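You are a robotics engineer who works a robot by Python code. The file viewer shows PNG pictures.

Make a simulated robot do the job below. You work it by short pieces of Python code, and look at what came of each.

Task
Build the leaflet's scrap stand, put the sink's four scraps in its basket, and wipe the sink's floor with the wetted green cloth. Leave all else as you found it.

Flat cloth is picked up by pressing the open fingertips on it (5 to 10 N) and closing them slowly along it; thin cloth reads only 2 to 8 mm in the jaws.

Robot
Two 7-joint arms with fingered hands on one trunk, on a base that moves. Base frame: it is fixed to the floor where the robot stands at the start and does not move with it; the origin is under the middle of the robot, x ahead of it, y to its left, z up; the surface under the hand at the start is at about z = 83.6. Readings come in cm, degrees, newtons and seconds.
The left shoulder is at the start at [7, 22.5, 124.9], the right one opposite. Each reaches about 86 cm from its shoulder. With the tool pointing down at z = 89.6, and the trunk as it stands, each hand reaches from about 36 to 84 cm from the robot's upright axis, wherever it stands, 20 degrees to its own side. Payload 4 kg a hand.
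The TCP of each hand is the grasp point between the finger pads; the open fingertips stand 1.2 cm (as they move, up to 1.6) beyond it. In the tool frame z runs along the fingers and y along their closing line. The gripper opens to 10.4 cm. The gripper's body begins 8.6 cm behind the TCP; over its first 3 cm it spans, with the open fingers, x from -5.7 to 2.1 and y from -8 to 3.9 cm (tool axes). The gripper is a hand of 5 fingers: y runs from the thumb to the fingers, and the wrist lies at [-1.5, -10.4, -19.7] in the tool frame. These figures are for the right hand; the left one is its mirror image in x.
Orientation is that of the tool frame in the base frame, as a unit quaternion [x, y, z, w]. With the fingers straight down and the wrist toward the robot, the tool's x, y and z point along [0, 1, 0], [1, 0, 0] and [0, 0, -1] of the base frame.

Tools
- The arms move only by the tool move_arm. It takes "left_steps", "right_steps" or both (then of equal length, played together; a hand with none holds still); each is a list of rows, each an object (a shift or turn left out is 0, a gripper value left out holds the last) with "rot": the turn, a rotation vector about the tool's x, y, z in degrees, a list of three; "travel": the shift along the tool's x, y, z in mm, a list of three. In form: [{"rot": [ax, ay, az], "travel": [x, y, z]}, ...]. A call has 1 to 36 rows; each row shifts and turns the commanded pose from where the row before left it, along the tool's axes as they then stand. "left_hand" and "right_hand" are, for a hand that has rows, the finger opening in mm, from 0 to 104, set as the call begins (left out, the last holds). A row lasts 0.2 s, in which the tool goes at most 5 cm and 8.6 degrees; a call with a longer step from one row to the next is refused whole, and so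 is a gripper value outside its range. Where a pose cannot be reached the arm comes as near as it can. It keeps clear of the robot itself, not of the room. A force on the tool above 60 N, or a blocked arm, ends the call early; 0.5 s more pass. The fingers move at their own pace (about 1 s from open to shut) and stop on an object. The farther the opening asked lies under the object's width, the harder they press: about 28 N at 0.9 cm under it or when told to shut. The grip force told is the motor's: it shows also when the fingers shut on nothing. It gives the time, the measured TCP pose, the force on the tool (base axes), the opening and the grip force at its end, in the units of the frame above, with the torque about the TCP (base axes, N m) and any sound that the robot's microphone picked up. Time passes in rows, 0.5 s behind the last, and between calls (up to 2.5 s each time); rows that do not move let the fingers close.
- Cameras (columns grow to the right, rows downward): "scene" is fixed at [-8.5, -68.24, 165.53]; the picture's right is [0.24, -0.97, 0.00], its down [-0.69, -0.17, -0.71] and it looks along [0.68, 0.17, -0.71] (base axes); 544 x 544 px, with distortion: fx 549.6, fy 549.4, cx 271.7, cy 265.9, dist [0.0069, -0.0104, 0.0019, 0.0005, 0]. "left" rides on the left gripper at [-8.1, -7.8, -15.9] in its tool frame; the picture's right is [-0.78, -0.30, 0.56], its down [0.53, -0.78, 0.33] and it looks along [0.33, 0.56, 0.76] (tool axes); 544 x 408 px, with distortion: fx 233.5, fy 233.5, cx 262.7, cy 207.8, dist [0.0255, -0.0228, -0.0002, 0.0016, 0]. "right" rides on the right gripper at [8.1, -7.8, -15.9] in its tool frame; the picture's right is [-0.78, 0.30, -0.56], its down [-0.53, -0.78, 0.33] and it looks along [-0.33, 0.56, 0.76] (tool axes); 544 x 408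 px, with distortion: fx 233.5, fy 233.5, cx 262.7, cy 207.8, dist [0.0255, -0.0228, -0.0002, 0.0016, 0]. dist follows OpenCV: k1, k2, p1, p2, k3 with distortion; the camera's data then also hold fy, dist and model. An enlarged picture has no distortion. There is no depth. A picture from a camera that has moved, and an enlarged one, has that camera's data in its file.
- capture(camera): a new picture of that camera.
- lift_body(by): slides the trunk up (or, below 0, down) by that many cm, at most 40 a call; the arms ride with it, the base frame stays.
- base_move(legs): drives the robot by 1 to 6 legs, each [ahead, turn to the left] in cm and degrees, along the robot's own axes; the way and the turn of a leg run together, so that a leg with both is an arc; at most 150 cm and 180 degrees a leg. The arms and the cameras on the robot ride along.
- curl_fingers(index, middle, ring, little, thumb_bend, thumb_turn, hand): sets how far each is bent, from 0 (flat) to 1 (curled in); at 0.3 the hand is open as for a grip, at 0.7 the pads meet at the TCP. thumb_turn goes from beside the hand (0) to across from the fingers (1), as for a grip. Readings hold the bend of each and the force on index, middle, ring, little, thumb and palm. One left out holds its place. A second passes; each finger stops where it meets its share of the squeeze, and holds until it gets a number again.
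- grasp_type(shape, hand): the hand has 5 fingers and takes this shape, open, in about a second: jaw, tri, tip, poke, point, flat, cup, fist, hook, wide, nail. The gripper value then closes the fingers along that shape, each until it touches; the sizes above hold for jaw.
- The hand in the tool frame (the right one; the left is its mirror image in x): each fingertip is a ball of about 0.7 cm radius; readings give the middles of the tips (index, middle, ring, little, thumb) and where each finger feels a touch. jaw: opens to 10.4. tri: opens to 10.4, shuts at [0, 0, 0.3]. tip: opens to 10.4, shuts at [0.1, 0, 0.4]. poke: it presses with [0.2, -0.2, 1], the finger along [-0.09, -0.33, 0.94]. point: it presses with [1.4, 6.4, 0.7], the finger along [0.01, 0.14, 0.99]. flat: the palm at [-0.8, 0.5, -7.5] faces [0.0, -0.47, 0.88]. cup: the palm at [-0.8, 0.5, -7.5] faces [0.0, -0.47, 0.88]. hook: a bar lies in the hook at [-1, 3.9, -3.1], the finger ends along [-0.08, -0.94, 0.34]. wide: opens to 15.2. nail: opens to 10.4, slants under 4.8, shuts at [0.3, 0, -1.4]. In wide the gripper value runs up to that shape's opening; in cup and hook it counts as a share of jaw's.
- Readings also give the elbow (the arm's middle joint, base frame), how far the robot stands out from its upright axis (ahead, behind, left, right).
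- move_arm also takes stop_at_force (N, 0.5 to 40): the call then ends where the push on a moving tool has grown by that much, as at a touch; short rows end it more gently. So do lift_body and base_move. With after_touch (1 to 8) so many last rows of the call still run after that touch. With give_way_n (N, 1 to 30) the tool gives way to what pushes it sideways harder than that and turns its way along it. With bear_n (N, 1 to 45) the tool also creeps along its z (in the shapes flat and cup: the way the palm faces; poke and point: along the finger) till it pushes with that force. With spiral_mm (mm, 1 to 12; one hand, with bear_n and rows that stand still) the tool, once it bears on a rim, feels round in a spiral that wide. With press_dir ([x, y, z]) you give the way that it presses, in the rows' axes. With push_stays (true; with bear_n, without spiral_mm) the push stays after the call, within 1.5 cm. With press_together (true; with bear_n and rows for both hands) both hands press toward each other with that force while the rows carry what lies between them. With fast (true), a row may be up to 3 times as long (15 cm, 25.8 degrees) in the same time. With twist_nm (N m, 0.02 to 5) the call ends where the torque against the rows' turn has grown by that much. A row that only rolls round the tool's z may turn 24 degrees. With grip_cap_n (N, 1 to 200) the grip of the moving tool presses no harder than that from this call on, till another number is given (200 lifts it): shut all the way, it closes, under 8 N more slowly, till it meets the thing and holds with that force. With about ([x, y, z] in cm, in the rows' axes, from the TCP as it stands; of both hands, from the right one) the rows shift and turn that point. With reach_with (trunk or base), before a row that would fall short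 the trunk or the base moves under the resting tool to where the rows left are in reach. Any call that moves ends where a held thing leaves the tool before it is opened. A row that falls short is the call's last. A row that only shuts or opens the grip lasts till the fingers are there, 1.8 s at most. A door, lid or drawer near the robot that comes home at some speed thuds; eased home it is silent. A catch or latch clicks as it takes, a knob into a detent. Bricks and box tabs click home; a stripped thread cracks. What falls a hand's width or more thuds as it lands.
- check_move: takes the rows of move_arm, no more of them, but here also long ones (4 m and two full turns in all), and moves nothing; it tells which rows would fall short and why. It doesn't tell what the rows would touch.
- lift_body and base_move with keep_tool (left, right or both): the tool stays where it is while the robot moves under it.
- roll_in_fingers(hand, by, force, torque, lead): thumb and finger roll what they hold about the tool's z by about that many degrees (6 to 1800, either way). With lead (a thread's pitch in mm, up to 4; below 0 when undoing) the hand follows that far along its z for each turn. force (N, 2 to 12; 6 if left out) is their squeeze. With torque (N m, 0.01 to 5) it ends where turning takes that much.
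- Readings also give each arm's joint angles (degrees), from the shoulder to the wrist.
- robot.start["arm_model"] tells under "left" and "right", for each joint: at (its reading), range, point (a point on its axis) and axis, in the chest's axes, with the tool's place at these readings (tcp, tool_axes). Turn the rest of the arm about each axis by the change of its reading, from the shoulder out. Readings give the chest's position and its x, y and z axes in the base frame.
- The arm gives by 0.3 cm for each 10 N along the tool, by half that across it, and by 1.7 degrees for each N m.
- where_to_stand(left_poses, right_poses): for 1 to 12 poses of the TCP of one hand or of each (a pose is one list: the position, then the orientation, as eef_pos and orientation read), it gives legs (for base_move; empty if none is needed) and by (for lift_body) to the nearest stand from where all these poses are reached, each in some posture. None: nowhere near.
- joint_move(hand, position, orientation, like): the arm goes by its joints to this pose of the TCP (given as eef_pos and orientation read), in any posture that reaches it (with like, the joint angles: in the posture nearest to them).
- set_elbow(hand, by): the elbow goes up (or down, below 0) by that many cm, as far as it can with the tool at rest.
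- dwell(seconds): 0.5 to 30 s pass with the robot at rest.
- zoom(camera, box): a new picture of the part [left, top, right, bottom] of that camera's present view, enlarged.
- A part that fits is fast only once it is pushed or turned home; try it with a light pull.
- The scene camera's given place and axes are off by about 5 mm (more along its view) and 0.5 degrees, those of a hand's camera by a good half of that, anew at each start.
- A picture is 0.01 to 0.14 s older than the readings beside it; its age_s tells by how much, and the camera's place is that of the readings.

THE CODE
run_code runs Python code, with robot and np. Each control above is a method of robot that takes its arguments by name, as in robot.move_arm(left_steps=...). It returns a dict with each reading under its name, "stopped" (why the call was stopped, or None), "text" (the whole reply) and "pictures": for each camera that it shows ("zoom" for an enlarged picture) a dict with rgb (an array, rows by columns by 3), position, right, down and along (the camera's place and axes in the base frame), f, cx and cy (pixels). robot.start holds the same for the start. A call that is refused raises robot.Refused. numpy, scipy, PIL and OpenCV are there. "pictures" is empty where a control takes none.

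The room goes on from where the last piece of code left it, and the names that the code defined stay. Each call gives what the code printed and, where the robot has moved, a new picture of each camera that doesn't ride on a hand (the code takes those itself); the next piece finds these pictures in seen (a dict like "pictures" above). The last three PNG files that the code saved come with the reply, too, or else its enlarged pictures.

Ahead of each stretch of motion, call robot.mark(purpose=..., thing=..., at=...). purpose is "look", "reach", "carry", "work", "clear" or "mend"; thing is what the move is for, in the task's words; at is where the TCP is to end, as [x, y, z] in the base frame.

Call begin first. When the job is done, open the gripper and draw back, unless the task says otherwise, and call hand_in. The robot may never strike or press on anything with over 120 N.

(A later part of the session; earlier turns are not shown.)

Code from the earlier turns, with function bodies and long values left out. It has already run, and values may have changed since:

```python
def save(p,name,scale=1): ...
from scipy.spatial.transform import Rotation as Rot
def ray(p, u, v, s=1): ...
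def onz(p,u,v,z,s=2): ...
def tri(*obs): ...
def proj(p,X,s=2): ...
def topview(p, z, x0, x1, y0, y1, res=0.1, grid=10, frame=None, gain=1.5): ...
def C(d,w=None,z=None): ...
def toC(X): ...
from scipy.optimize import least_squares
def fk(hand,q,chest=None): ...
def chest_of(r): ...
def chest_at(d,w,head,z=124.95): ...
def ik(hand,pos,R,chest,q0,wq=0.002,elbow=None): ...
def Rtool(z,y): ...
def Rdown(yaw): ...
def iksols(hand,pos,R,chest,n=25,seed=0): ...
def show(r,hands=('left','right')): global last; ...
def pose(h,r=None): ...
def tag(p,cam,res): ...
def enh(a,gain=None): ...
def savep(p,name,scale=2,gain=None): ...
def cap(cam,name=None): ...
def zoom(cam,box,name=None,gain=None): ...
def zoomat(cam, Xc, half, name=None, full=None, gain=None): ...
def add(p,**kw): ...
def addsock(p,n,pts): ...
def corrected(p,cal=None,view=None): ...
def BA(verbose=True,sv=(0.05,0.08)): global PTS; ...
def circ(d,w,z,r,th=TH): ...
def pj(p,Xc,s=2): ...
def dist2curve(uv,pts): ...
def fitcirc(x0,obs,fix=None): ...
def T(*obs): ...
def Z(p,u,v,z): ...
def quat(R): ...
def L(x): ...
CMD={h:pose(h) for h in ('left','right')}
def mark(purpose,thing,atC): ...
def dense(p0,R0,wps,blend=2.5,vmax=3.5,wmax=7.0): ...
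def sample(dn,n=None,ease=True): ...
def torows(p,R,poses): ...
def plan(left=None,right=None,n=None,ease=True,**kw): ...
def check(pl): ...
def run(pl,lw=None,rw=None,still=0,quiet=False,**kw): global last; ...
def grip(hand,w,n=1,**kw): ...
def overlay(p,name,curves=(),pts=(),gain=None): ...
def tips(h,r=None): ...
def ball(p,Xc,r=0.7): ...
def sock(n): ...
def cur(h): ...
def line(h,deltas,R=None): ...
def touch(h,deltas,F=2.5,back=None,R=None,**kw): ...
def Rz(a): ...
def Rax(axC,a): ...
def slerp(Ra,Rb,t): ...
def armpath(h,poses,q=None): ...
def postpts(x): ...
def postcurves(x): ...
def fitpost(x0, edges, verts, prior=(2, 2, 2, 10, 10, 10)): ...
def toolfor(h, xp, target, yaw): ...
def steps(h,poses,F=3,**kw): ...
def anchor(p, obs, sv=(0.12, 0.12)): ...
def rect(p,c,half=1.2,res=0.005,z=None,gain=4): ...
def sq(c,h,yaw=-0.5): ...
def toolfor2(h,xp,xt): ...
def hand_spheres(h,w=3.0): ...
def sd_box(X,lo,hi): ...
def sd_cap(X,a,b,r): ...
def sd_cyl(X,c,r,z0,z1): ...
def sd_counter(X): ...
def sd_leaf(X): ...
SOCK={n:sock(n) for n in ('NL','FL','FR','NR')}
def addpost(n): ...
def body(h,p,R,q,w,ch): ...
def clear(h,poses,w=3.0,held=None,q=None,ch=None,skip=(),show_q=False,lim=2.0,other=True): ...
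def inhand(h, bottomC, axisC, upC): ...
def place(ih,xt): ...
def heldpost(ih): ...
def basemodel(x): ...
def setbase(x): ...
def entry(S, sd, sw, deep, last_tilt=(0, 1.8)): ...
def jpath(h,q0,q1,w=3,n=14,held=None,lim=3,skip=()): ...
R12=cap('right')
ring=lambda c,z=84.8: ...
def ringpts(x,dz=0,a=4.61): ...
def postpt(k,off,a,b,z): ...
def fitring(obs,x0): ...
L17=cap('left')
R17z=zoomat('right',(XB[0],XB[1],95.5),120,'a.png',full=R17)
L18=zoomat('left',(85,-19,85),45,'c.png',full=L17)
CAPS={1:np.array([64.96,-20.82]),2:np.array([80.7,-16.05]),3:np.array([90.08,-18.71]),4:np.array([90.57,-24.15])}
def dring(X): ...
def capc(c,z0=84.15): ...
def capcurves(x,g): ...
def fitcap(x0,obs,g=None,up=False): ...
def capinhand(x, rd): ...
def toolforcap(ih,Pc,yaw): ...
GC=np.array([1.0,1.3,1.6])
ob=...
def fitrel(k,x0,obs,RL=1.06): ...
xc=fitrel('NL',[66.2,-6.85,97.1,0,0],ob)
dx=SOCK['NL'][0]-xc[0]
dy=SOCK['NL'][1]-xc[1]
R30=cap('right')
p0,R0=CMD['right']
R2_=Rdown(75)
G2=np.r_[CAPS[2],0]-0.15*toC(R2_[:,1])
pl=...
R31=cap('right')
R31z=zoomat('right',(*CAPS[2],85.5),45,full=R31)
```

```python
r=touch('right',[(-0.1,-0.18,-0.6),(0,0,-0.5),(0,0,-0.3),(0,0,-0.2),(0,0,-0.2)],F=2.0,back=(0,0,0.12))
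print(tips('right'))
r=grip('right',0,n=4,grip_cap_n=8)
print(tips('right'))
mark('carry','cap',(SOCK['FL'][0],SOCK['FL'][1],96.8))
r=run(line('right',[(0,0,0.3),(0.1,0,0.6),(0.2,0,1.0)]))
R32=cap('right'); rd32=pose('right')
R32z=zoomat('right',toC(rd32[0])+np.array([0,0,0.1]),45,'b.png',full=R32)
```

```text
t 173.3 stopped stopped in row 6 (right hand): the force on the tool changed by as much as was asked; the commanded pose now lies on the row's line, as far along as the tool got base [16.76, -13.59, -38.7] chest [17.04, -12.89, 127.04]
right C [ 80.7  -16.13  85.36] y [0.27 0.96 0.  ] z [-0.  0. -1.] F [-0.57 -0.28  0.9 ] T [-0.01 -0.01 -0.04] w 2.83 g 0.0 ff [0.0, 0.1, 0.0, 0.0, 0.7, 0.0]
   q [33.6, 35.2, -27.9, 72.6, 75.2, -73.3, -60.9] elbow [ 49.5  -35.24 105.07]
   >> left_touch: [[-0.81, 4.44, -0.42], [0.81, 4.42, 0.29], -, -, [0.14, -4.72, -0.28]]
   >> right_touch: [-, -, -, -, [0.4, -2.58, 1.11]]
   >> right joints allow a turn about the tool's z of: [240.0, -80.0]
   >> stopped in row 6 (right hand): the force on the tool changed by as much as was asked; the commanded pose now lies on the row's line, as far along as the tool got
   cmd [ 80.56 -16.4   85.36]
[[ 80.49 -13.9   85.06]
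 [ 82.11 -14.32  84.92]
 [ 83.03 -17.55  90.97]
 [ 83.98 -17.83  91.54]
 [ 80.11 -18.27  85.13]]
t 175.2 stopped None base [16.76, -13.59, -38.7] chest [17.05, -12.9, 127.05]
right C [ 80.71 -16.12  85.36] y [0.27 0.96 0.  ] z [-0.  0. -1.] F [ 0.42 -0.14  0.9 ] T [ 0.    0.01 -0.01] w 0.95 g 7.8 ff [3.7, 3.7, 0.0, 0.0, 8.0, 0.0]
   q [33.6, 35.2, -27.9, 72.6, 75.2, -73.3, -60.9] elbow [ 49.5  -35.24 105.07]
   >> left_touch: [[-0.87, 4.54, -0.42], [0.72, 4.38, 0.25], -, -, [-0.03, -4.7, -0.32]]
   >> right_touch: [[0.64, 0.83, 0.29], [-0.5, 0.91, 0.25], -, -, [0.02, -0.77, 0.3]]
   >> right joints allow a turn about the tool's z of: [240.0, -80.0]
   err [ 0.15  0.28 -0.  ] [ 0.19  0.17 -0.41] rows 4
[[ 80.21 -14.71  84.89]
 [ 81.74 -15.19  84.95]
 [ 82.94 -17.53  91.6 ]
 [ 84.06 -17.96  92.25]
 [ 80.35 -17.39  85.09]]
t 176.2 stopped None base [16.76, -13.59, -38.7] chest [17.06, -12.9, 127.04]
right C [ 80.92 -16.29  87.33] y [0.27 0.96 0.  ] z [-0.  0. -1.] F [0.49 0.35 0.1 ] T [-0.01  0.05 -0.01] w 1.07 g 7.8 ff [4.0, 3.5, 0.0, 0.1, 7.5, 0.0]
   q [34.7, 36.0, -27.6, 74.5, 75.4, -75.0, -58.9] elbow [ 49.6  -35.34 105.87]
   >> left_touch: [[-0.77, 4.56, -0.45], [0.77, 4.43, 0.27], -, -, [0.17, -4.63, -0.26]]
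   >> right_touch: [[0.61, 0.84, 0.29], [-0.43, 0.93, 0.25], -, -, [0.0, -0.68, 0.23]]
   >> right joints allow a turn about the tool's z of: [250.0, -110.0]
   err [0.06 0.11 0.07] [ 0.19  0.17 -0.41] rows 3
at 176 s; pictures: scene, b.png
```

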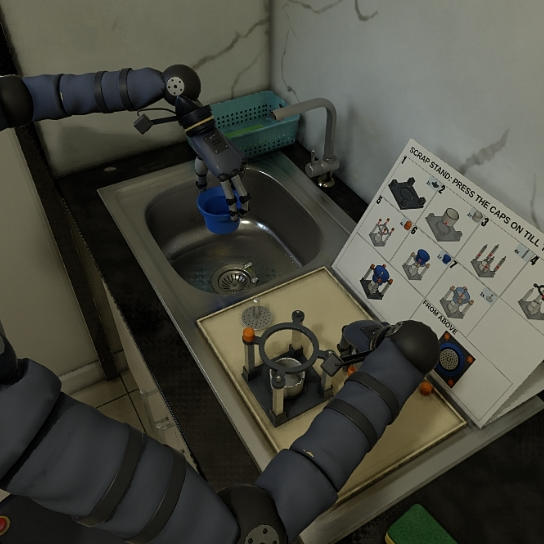

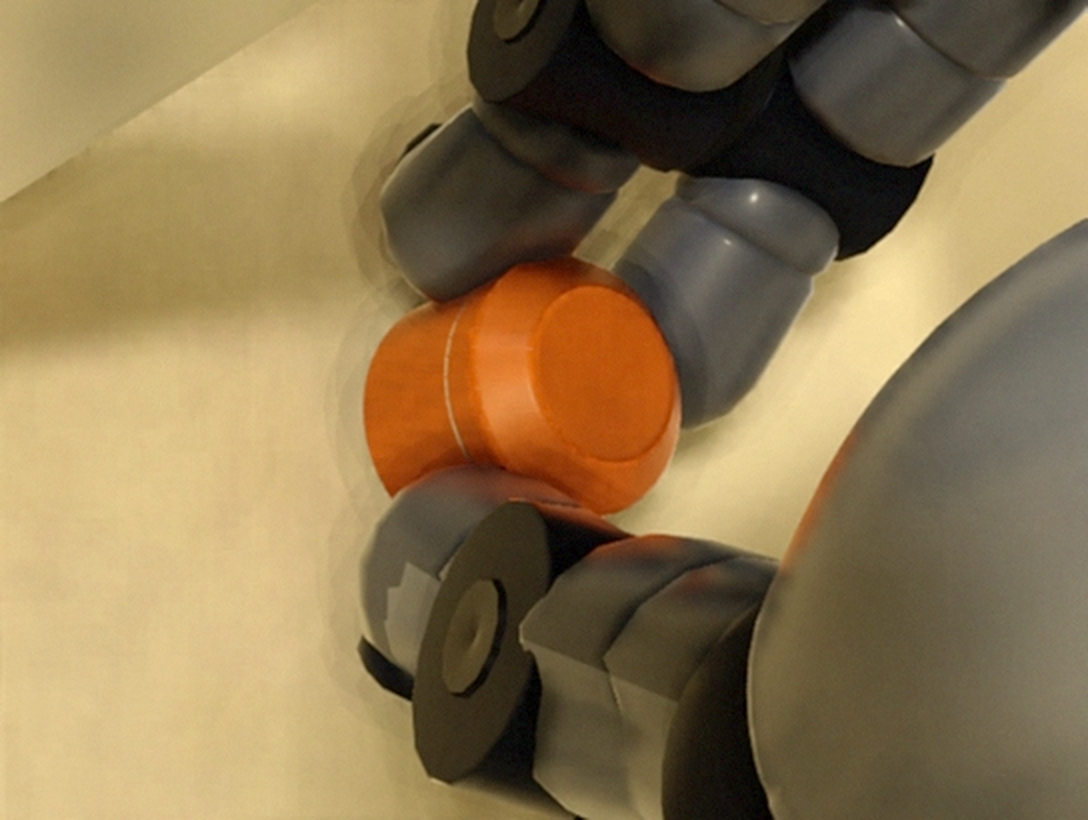

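```python
def capfit2(rd,obs,prior=(0.05,0.17,1.2)):
    p,R=rd; P0=toC(p+R@np.array(prior))
    def f(x):
        cv=capcurves(x,GC); e=[dist2curve(pj(q,cv[k]),np.array(pts,float))/2 for q,k,pts in obs]
        e.append((x[:3]-P0)/0.08); return np.concatenate(e)
    s=least_squares(f,np.r_[P0,0,0]); ih=capinhand(s.x,rd); print(s.x.round(2),'maxres',(2*np.abs(s.fun).max()).round(1),ih); return ih
def carrycap(ih,k,yaw,via,n):
    pt,Rt=toolforcap(ih,(SOCK[k][0],SOCK[k][1],97.15),yaw); t_=toC(pt); p0,R0=CMD['right']; print(t_,toC(Rt[:,2]))
    pl=plan(right=[(v,slerp(R0,Rt,f)) for v,f in via]+[(t_,Rt)],n=n)
    clear('right',pl['right'][:-2],w=1.2,held=[[0,0,0.5,1.0]],show_q=4,lim=1.8)
    rr=robot.check_move(right_steps=torows(*CMD['right'],pl['right'])); print(rr['text'].split('\n')[0])
    assert 'every row is in reach' in rr['text']
    run(pl)
    Rf=cap('right'); c=SOCK[k]
    return zoomat('right',(*c[:2],97.2),45,'a.png',full=Rf),zoomat('scene',(*c[:2],97),25,'b.png'),zoomat('left',(*c[:2],96.6),32,'c.png',full=L17)
ih=capfit2(rd32,[(R32z,'b',[(400,322),(373,358),(364,405),(372,455),(390,493)]),(R32z,'s',[(462,308),(449,345),(446,390),(455,430),(467,458)]),(R32z,'t',[(531,365),(548,310),(595,286),(640,308),(666,352),(670,412),(652,447),(615,461),(560,428)]),(R32z,'e',[(565,256),(610,270),(680,410),(662,474),(612,514),(470,370)])])
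R33z,S33,L33=carrycap(ih,'FL',45,[((81.7,-15.8,93),0),((81,-13.5,98),0.3),((78,-9.3,99.7),0.75),((75.6,-7.3,99.4),1)],12)
```

```text
[ 81.11 -15.98  86.14  -2.82   3.24] maxres 4.8 (array([-0.1 ,  0.34,  1.2 ]), array([-0.04,  0.06, -1.  ]))
[74.99 -7.13 98.32] [ 0.07  0.02 -1.  ]
0 [ 81.  -16.3  88. ] [ 35.  36. -28.  75.  76. -76. -59.] 0.0 0.0 elb [ 50. -35. 106.]
4 [ 81.2 -14.2  96.4] [ 39.  38. -26.  86.  73. -80. -42.] 0.0 0.0 elb [ 51. -36. 108.]
8 [77.6 -9.1 99.6] [ 33.  37. -26. 107.  56. -78. -10.] 0.0 0.0 elb [ 49. -36. 106.]
9 [76.3 -7.9 99.4] [ 31.  36. -26. 112.  51. -78.  -3.] 0.0 0.0 elb [ 48. -36. 105.]
clearances<1.8: {('ring', 'tip'): (1.1, 9), ('ring', 'held'): (0.7, 9), ('postFL', 'tip'): (1.8, 9), ('postFL', 'held'): (1.4, 9)}
every row is in reach
t 179.0 stopped None base [16.76, -13.59, -38.7] chest [17.07, -12.9, 127.05]
right C [75.07 -6.95 98.35] y [0.71 0.7  0.07] z [ 0.07  0.03 -1.  ] F [ 0.64 -0.35 -0.7 ] T [ 0.01 -0.02  0.01] w 1.16 g 7.8 ff [4.1, 3.7, 0.0, 0.0, 7.3, 0.1]
   q [29.0, 36.6, -27.8, 114.7, 47.1, -76.8, 2.3] elbow [ 47.43 -36.03 103.95]
   >> left_touch: [[-0.78, 4.43, -0.41], [0.8, 4.36, 0.28], -, -, [0.09, -4.71, -0.25]]
   >> right_touch: [[0.6, 0.81, 0.19], [-0.5, 0.85, 0.29], -, -, [-0.02, -0.65, 0.17]]
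   >> right joints allow a turn about the tool's z of: [90.0, -190.0]
   err [0.09 0.18 0.03] [ 0.4   0.27 -0.23] rows 12
at 179 s; pictures: scene, a.png, b.png, c.png
```

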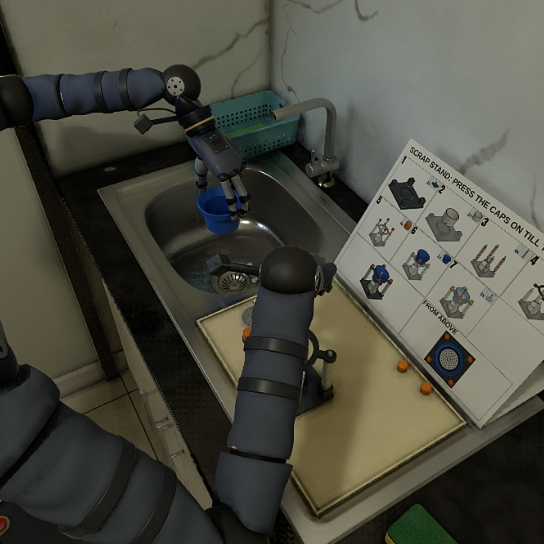

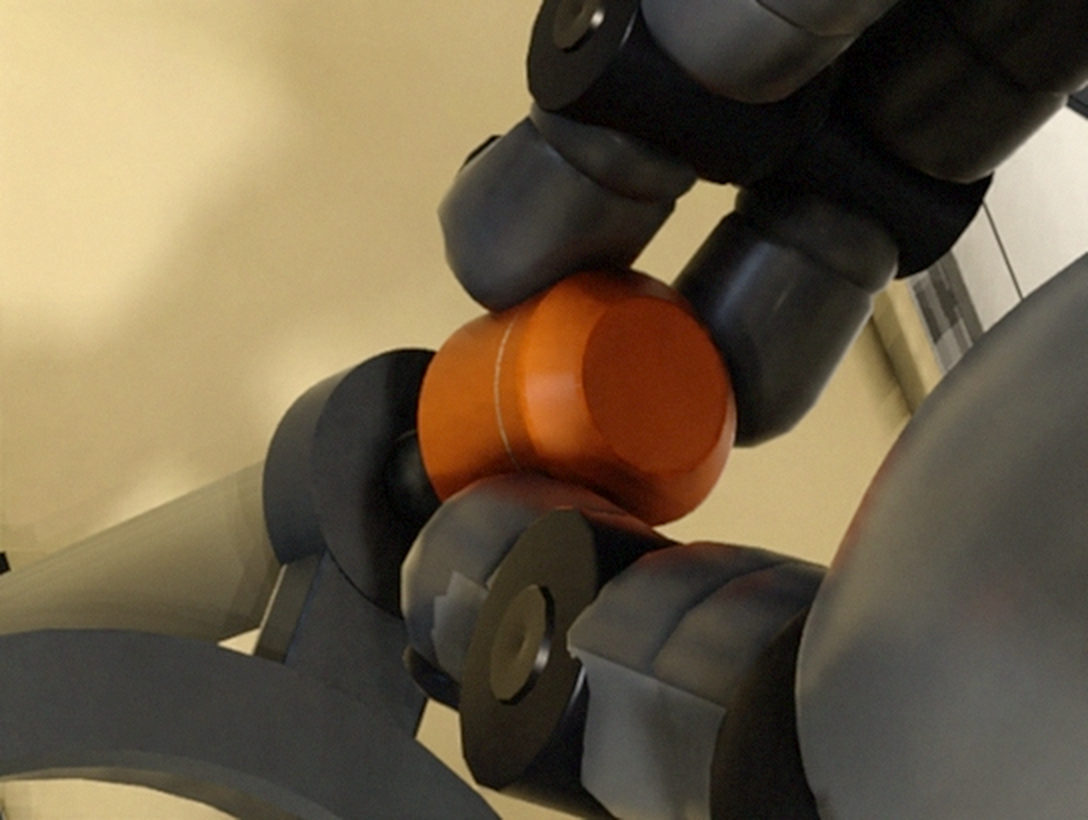

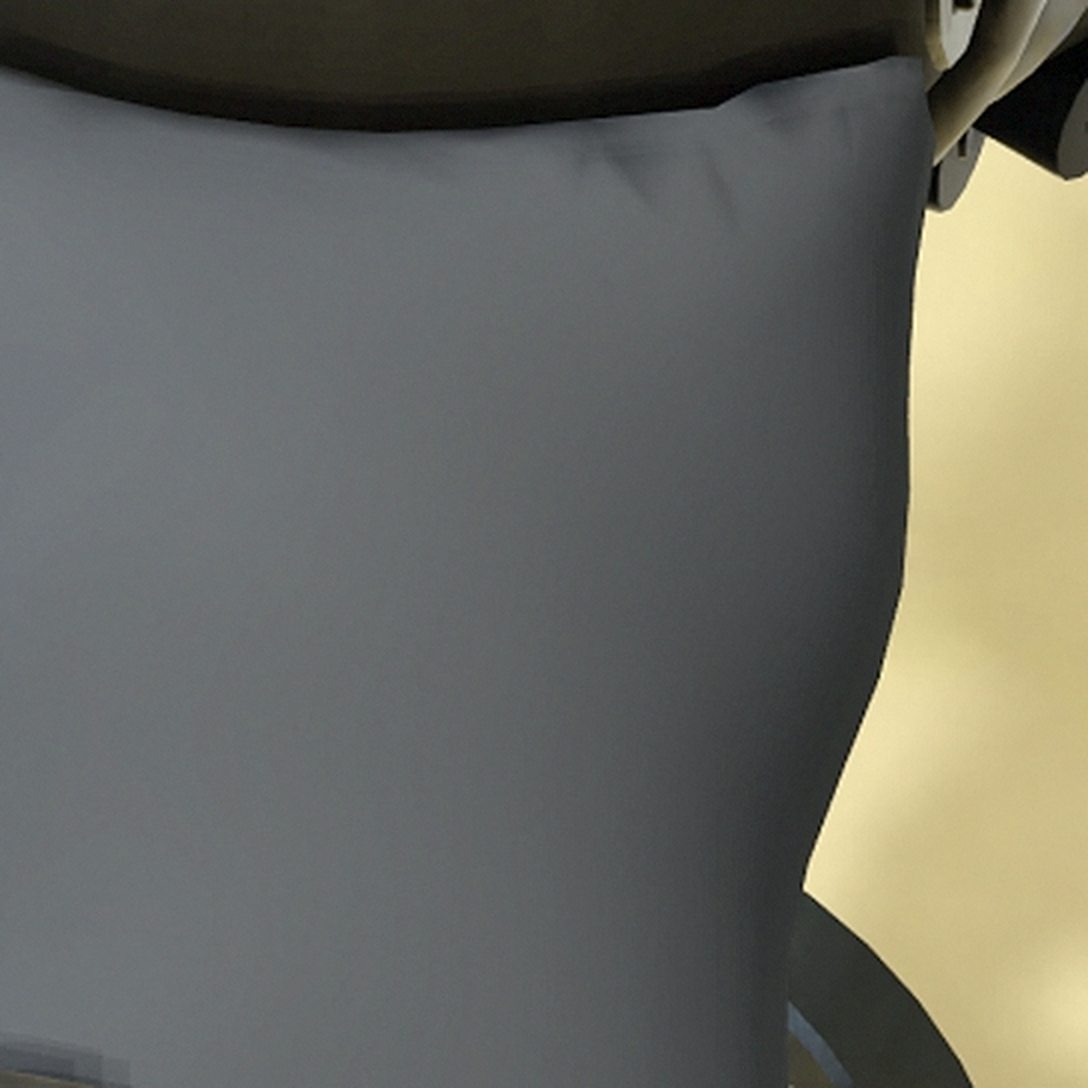

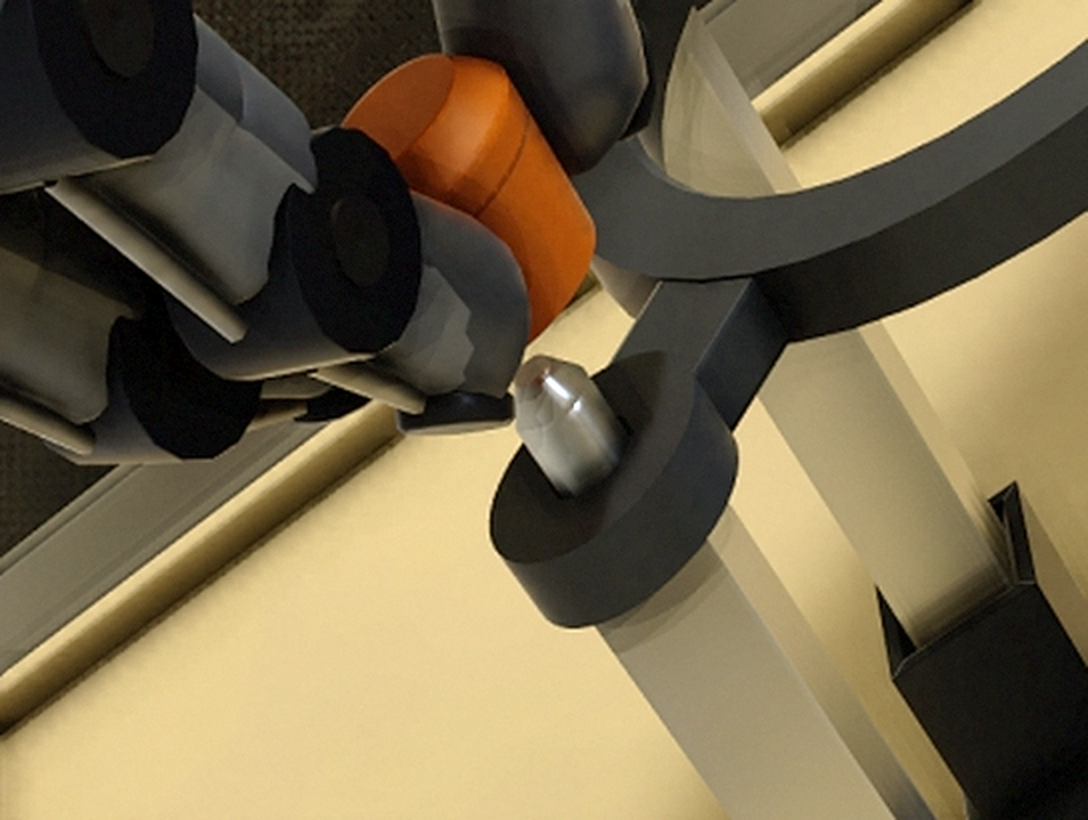

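```python
ob=[(R33z,'lt',[(430,350),(385,352),(335,388),(312,455),(320,525),(350,578),(395,612)]),(R33z,'lb',[(310,390),(272,440),(263,490),(275,555)]),
(L33,'lt',[(520,450),(492,505),(495,545),(520,562),(570,552),(625,512),(670,455)]),(L33,'lb',[(738,455),(725,510),(680,568),(620,615),(580,628),(550,620)]),(L33,'pin',[(537,371)]),
(L33,'b',[(596,240),(583,282),(560,312),(530,342)]),(L33,'s',[(528,125),(515,162),(495,196),(476,216)]),(L33,'t',[(345,120),(380,80),(425,57),(452,65),(445,100),(415,142)]),
(R33z,'b',[(465,325),(432,362),(418,410),(424,458),(441,500)]),(R33z,'s',[(513,322),(500,355),(495,395),(502,435),(514,463)]),(R33z,'t',[(582,380),(597,322),(642,296),(688,316),(718,362),(722,422),(703,457),(665,471),(608,440)])]
xc=fitrel('FL',[75.4,-6.9,97.1,0,0],ob)
def seat(k,xc,F=6):
    dx=SOCK[k][0]-xc[0]; dy=SOCK[k][1]-xc[1]; dz=xc[2]-95.62
    n=int(np.ceil((dz-0.2+0.25)/0.26))
    return touch('right',[(dx,dy,-0.2)]+[(0,0,-(dz+0.05)/n)]*n,F=F)
if np.hypot(*(xc[:2]-SOCK['FL'][:2]))<0.45:
    r=seat('FL',xc)
    R34=cap('right')
    R34z=zoomat('right',(*SOCK['FL'][:2],96.5),45,'a.png',full=R34)
    L34=zoomat('left',(*SOCK['FL'][:2],96.6),32,'c.png',full=L17)
```

```text
cap [75.21 -6.85 97.18  0.48 -1.39] rel pin [-0.18  0.09  0.63] {'left179.0': array([-0.04, -0.21, -0.14]), 'right179.0': array([ 0.1 , -0.12, -0.06])} maxres 8.0
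t 180.9 stopped None base [16.76, -13.58, -38.7] chest [17.03, -12.98, 127.08]
right C [75.25 -7.03 96.91] y [0.71 0.7  0.07] z [ 0.07  0.03 -1.  ] F [-0.64  1.2   5.3 ] T [-0.02  0.06 -0.05] w 1.15 g 8.4 ff [4.0, 4.6, 0.1, 0.0, 12.3, 0.0]
   q [27.6, 36.5, -28.2, 113.3, 46.4, -74.5, 1.1] elbow [ 46.9  -35.84 103.48]
   >> left_touch: [[-0.77, 4.55, -0.33], [0.82, 4.47, 0.29], -, -, [0.09, -4.76, -0.29]]
   >> right_touch: [[0.43, 0.75, 0.26], [-0.62, 0.82, 0.33], -, -, [0.15, -1.05, 0.56]]
   >> right joints allow a turn about the tool's z of: [100.0, -190.0]
   cmd [75.17 -7.22 96.5 ]
at 181 s; pictures: scene, a.png, c.png
```

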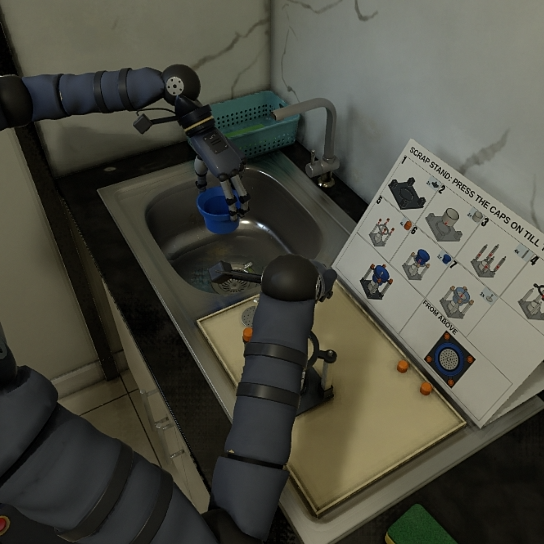

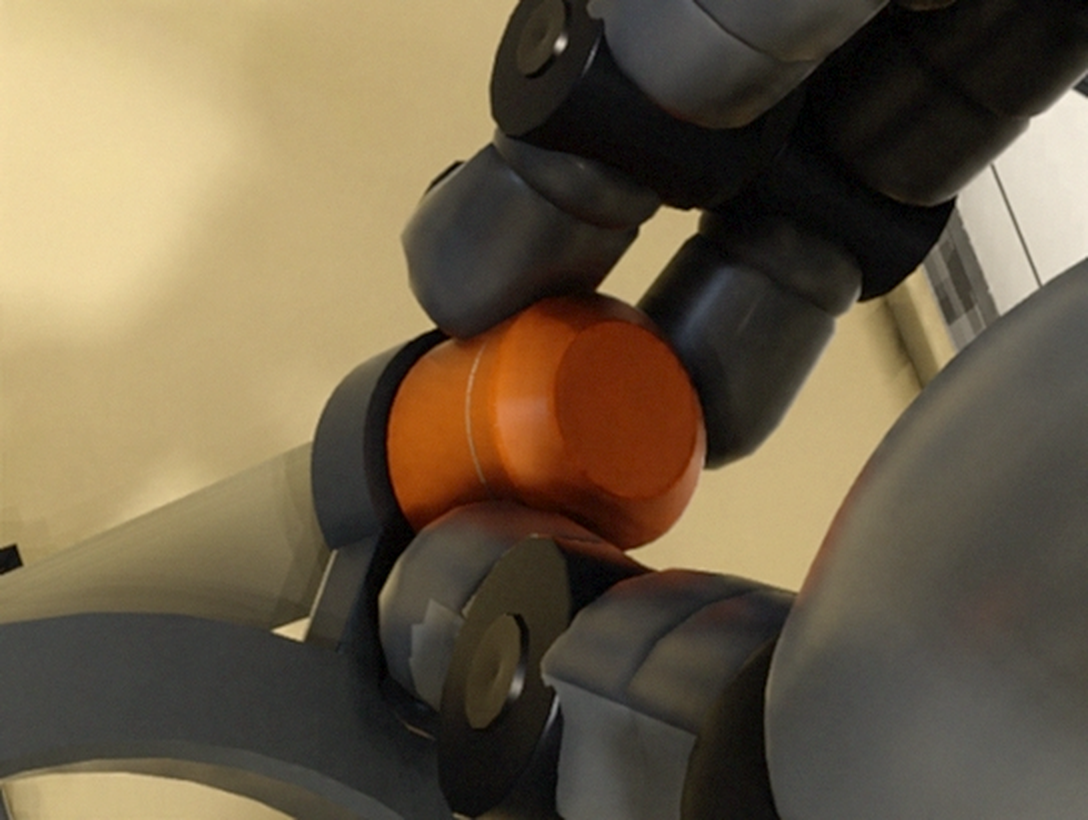

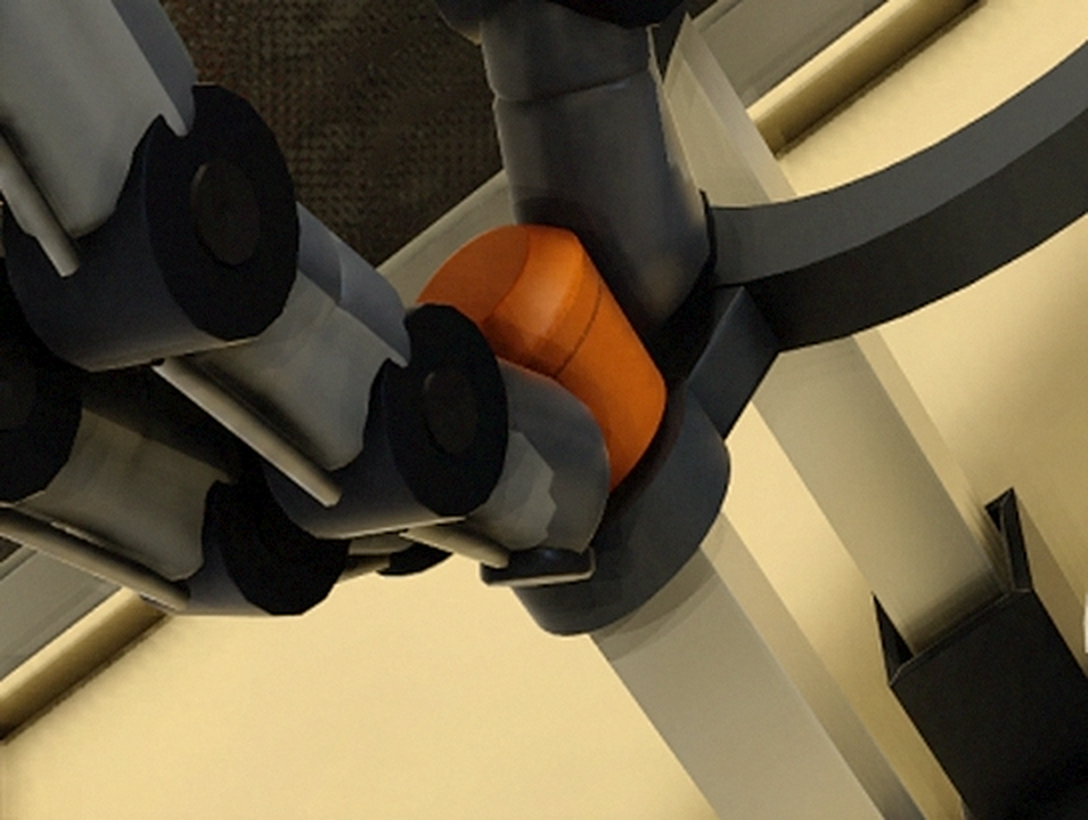

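```python
mark('work','cap',(75.25,-7.03,96.7))
p0,R0=CMD['right']; piv=p0+R0@np.array([0,-1.9,0.6])
ps=[]
for a in (2,4,5.5):
    D=Rot.from_rotvec(R0[:,0]*np.radians(a)).as_matrix(); ps.append((piv+D@(p0-piv),D@R0))
r=run({'right':ps},stop_at_force=10,still=1)
L35=zoomat('left',(*SOCK['FL'][:2],96.6),32,'c.png',full=L17)
```

```text
t 181.9 stopped None base [16.76, -13.58, -38.7] chest [17.02, -12.99, 127.07]
right C [75.49 -6.83 96.82] y [ 0.72  0.7  -0.02] z [ 0.01 -0.04 -1.  ] F [-0.71  0.28  9.5 ] T [-0.03  0.08  0.03] w 1.16 g 7.5 ff [4.2, 4.4, 0.1, 0.0, 16.4, 0.1]
   q [31.8, 34.7, -30.9, 110.8, 45.8, -80.5, 2.5] elbow [ 48.61 -34.62 104.43]
   >> left_touch: [[-0.75, 4.47, -0.43], [0.75, 4.43, 0.33], -, -, [0.08, -4.65, -0.25]]
   >> right_touch: [[0.52, 0.81, 0.29], [-0.6, 0.78, 0.3], -, -, [0.12, -1.09, 0.66]]
   >> right joints allow a turn about the tool's z of: [90.0, -180.0]
   >> heard: snap
   err [0.28 0.35 0.5 ] [ 0.49 -0.32 -0.54] rows 3
at 182 s; pictures: scene, c.png
```

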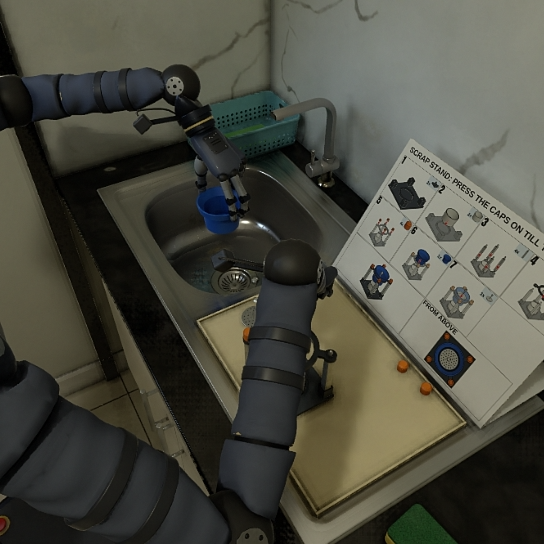

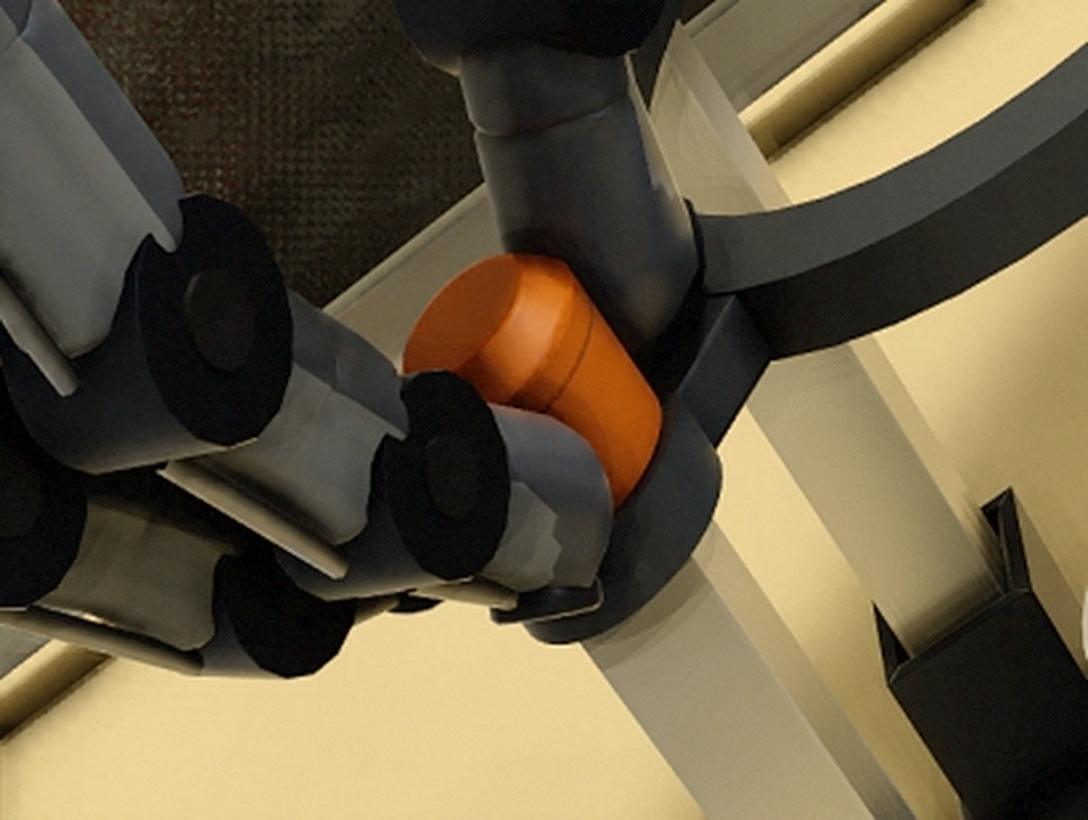

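```python
CMD['right']=ps[-1]; p0,R0=CMD['right']
R3_=Rdown(5); G3=np.r_[CAPS[3],0]-0.2*toC(R3_[:,1])
mark('clear','cap',toC(p0)+np.array([0,0,3]))
r=run(line('right',[(0.1,0.1,0.3),(0,0,0.2),(0,0,0.9),(0,0,1.6)]),rw=27)
L36=zoomat('left',(*SOCK['FL'][:2],96.6),32,'c.png',full=L17)
mark('reach','cap',(G3[0],G3[1],85.5))
pl=plan(right=[((79,-9.5,100),slerp(R0,R3_,0.25)),((86,-15.5,97.5),slerp(R0,R3_,0.75)),((G3[0]-0.3,G3[1]+0.2,92),R3_),((G3[0],G3[1],87.0),R3_)],n=11)
clear('right',pl['right']+[(C(G3[0],G3[1],85.9),R3_)],w=2.8,show_q=4,lim=2)
r=run(pl)
print(tips('right'))
R36=cap('right')
R36z=zoomat('right',(*CAPS[3],85.5),45,full=R36)
overlay(R36z,'a.png',list(capcurves([*CAPS[3],84.15,0,0],GC).values()),tips('right'))
S36=zoomat('scene',(*SOCK['FL'][:2],96.5),25,'b.png')
```

```text
t 183.2 stopped None base [16.76, -13.59, -38.7] chest [17.06, -13.01, 126.92]
right C [75.31 -6.94 99.38] y [ 0.71  0.7  -0.03] z [ 0.01 -0.05 -1.  ] F [0.78 0.21 0.6 ] T [ 0.03 -0.04  0.03] w 2.74 g 0.1 ff [0.1, 0.1, 0.0, 0.1, 0.0, 0.0]
   q [34.8, 34.7, -30.2, 112.2, 47.7, -84.4, 3.8] elbow [ 50.03 -34.41 105.14]
   >> left_touch: [[-0.79, 4.47, -0.38], [0.76, 4.32, 0.32], -, -, [0.19, -4.72, -0.36]]
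   >> right joints allow a turn about the tool's z of: [60.0, -190.0]
   err [-0.01  0.13  0.06] [ 0.15 -0.09 -0.46] rows 4
0 [76.  -7.5 99.4] [ 35.  35. -30. 111.  47. -84.   4.] 0.0 0.0 elb [ 50. -35. 105.]
4 [ 84.3 -14.   98.1] [ 37.  34. -26.  98.  37. -80.  14.] 0.0 0.0 elb [ 51. -34. 106.]
8 [ 89.7 -18.6  89.9] [ 36.  30. -26.  80.  27. -67.  20.] 0.0 0.0 elb [ 51. -32. 104.]
11 [ 89.9 -18.7  85.9] [ 34.  28. -27.  75.  26. -61.  19.] 0.0 0.0 elb [ 50. -31. 104.]
clearances<2: {('ring', 'tip'): (1.3, 0), ('counter', 'tip'): (0.7, 11), ('leaflet', 'tip'): (1.1, 11), ('leaflet', 'fing'): (1.1, 11)}
t 185.8 stopped None base [16.76, -13.59, -38.7] chest [17.06, -13.01, 126.93]
right C [ 89.87 -18.55  86.8 ] y [1.   0.09 0.  ] z [ 0.    0.01 -1.  ] F [ 0.49 -0.21 -0.7 ] T [-0.01 -0.   -0.01] w 2.78 g 0.0 ff [0.0, 0.0, 0.0, 0.0, 0.0, 0.1]
   q [34.4, 28.3, -26.3, 75.6, 26.3, -62.7, 18.9] elbow [ 50.69 -31.5  103.67]
   >> left_touch: [[-0.78, 4.52, -0.36], [0.82, 4.36, 0.25], -, -, [0.05, -4.69, -0.28]]
   >> right joints allow a turn about the tool's z of: [100.0, -80.0]
   err [-0.01  0.18 -0.2 ] [ 0.36 -0.01 -0.1 ] rows 11
[[ 91.88 -17.54  86.37]
 [ 91.96 -19.28  86.51]
 [ 89.42 -21.14  92.29]
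 [ 89.41 -22.25  92.96]
 [ 87.79 -18.83  86.52]]
at 186 s; pictures: scene, c.png, a.png, b.png
```

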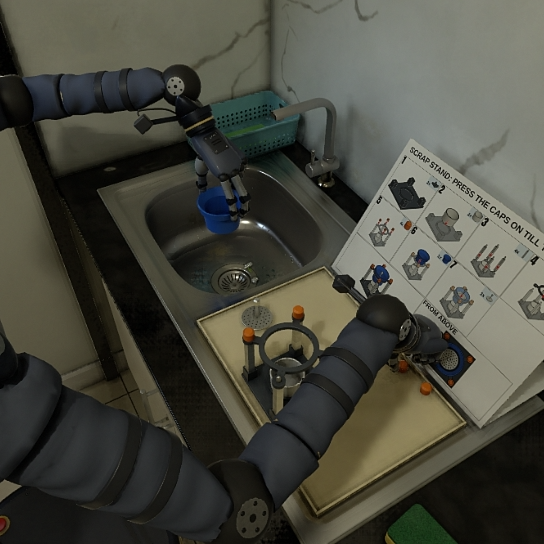

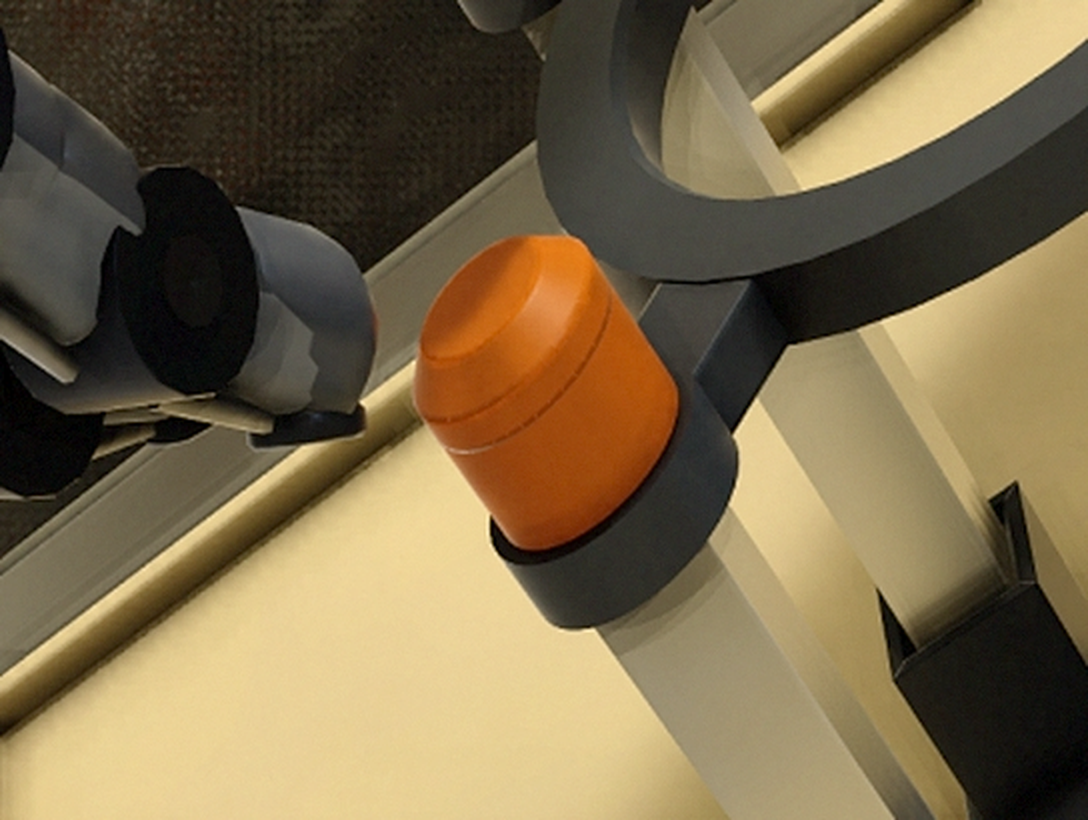

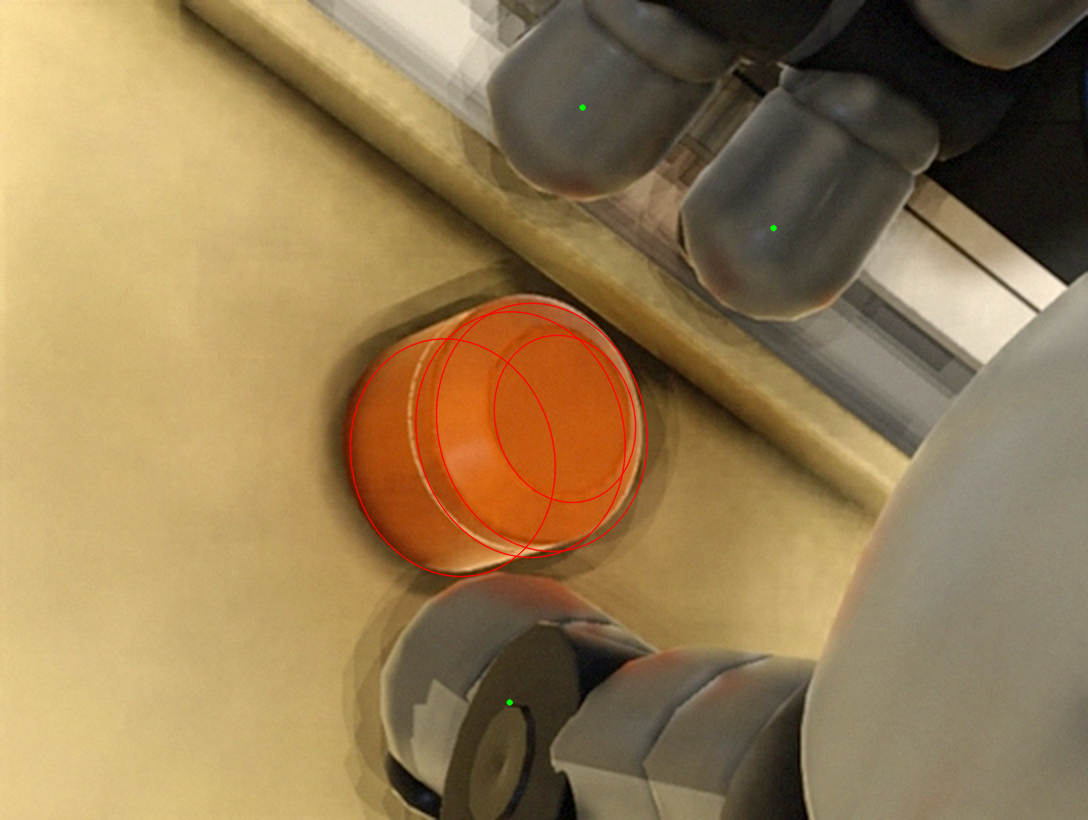

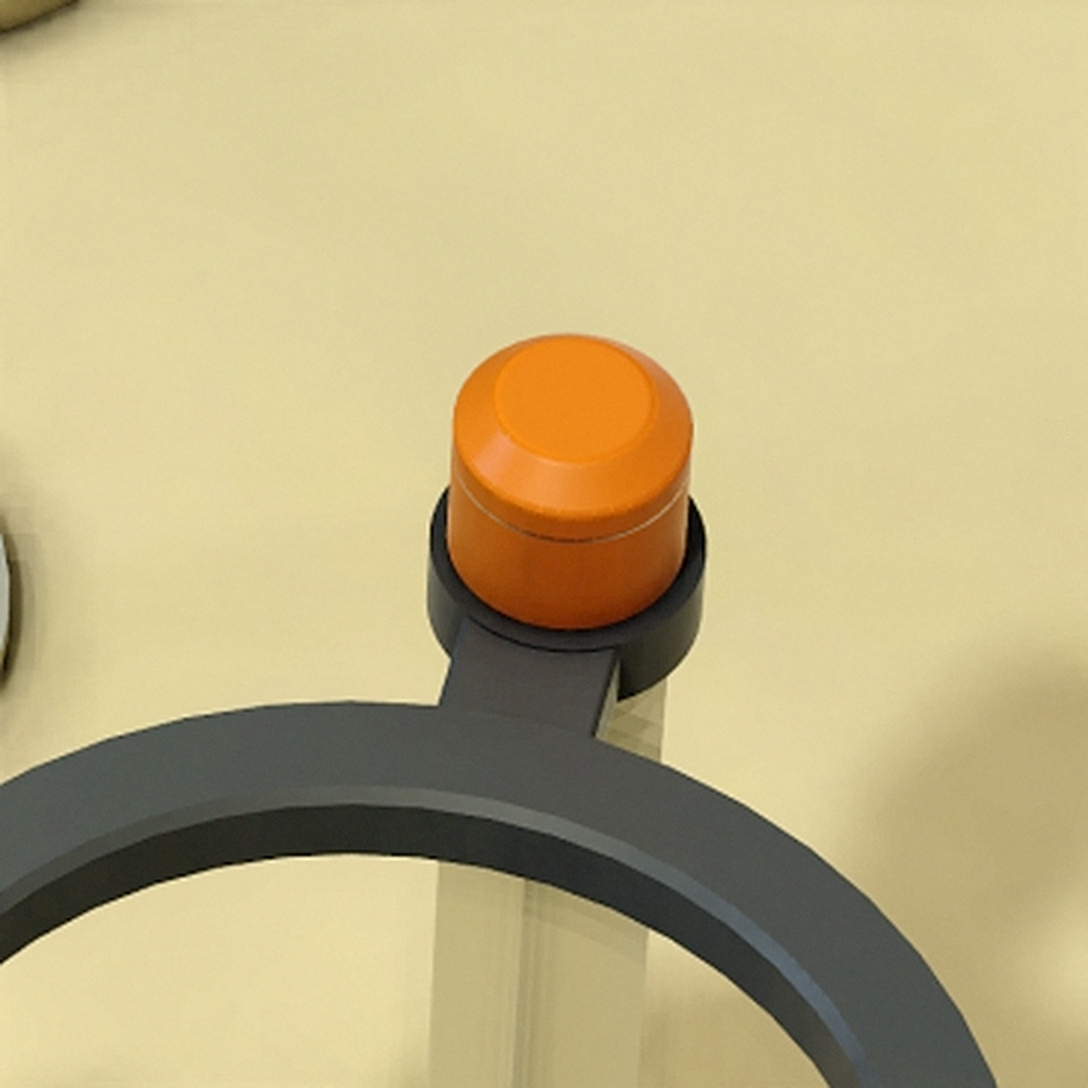

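```python
print(Z(R36z,350,155,84.15),Z(R36z,700,385,84.15))
r=touch('right',[(0,-0.08,-0.5),(-0.05,0,-0.33),(-0.45,-0.04,0),(-0.45,-0.04,-0.03),(-0.2,-0.02,-0.2),(0,0,-0.25),(0,0,-0.2),(0,0,-0.15)],F=2.0,back=(0,0,0.2))
print(tips('right'))
R37=cap('right'); t0=toC(pose('right')[0])
R37z=zoomat('right',t0,45,full=R37)
overlay(R37z,'a.png',list(capcurves([t0[0]+0.65,t0[1]+0.05,84.15,0,0],GC).values()),tips('right'))
```

```text
[ 91.64 -16.84  84.15] [ 91.82 -20.4   84.15]
t 188.0 stopped None base [16.76, -13.59, -38.7] chest [17.05, -13.02, 126.92]
right C [ 88.79 -18.92  85.45] y [1.   0.09 0.  ] z [ 0.    0.01 -1.  ] F [-0.14 -0.71 -0.4 ] T [-0.01 -0.03 -0.02] w 2.79 g 0.0 ff [0.1, 0.1, 0.0, 0.0, 0.0, 0.1]
   q [31.9, 29.0, -26.0, 77.0, 25.9, -61.5, 19.5] elbow [ 49.58 -31.87 103.25]
   >> left_touch: [[-0.77, 4.51, -0.37], [0.81, 4.38, 0.28], -, -, [0.09, -4.67, -0.28]]
   >> right joints allow a turn about the tool's z of: [110.0, -80.0]
   cmd [ 88.73 -18.91  85.54]
[[ 90.8  -17.91  85.02]
 [ 90.88 -19.65  85.16]
 [ 88.35 -21.51  90.94]
 [ 88.33 -22.62  91.61]
 [ 86.72 -19.2   85.17]]
at 188 s; pictures: scene, a.png
```

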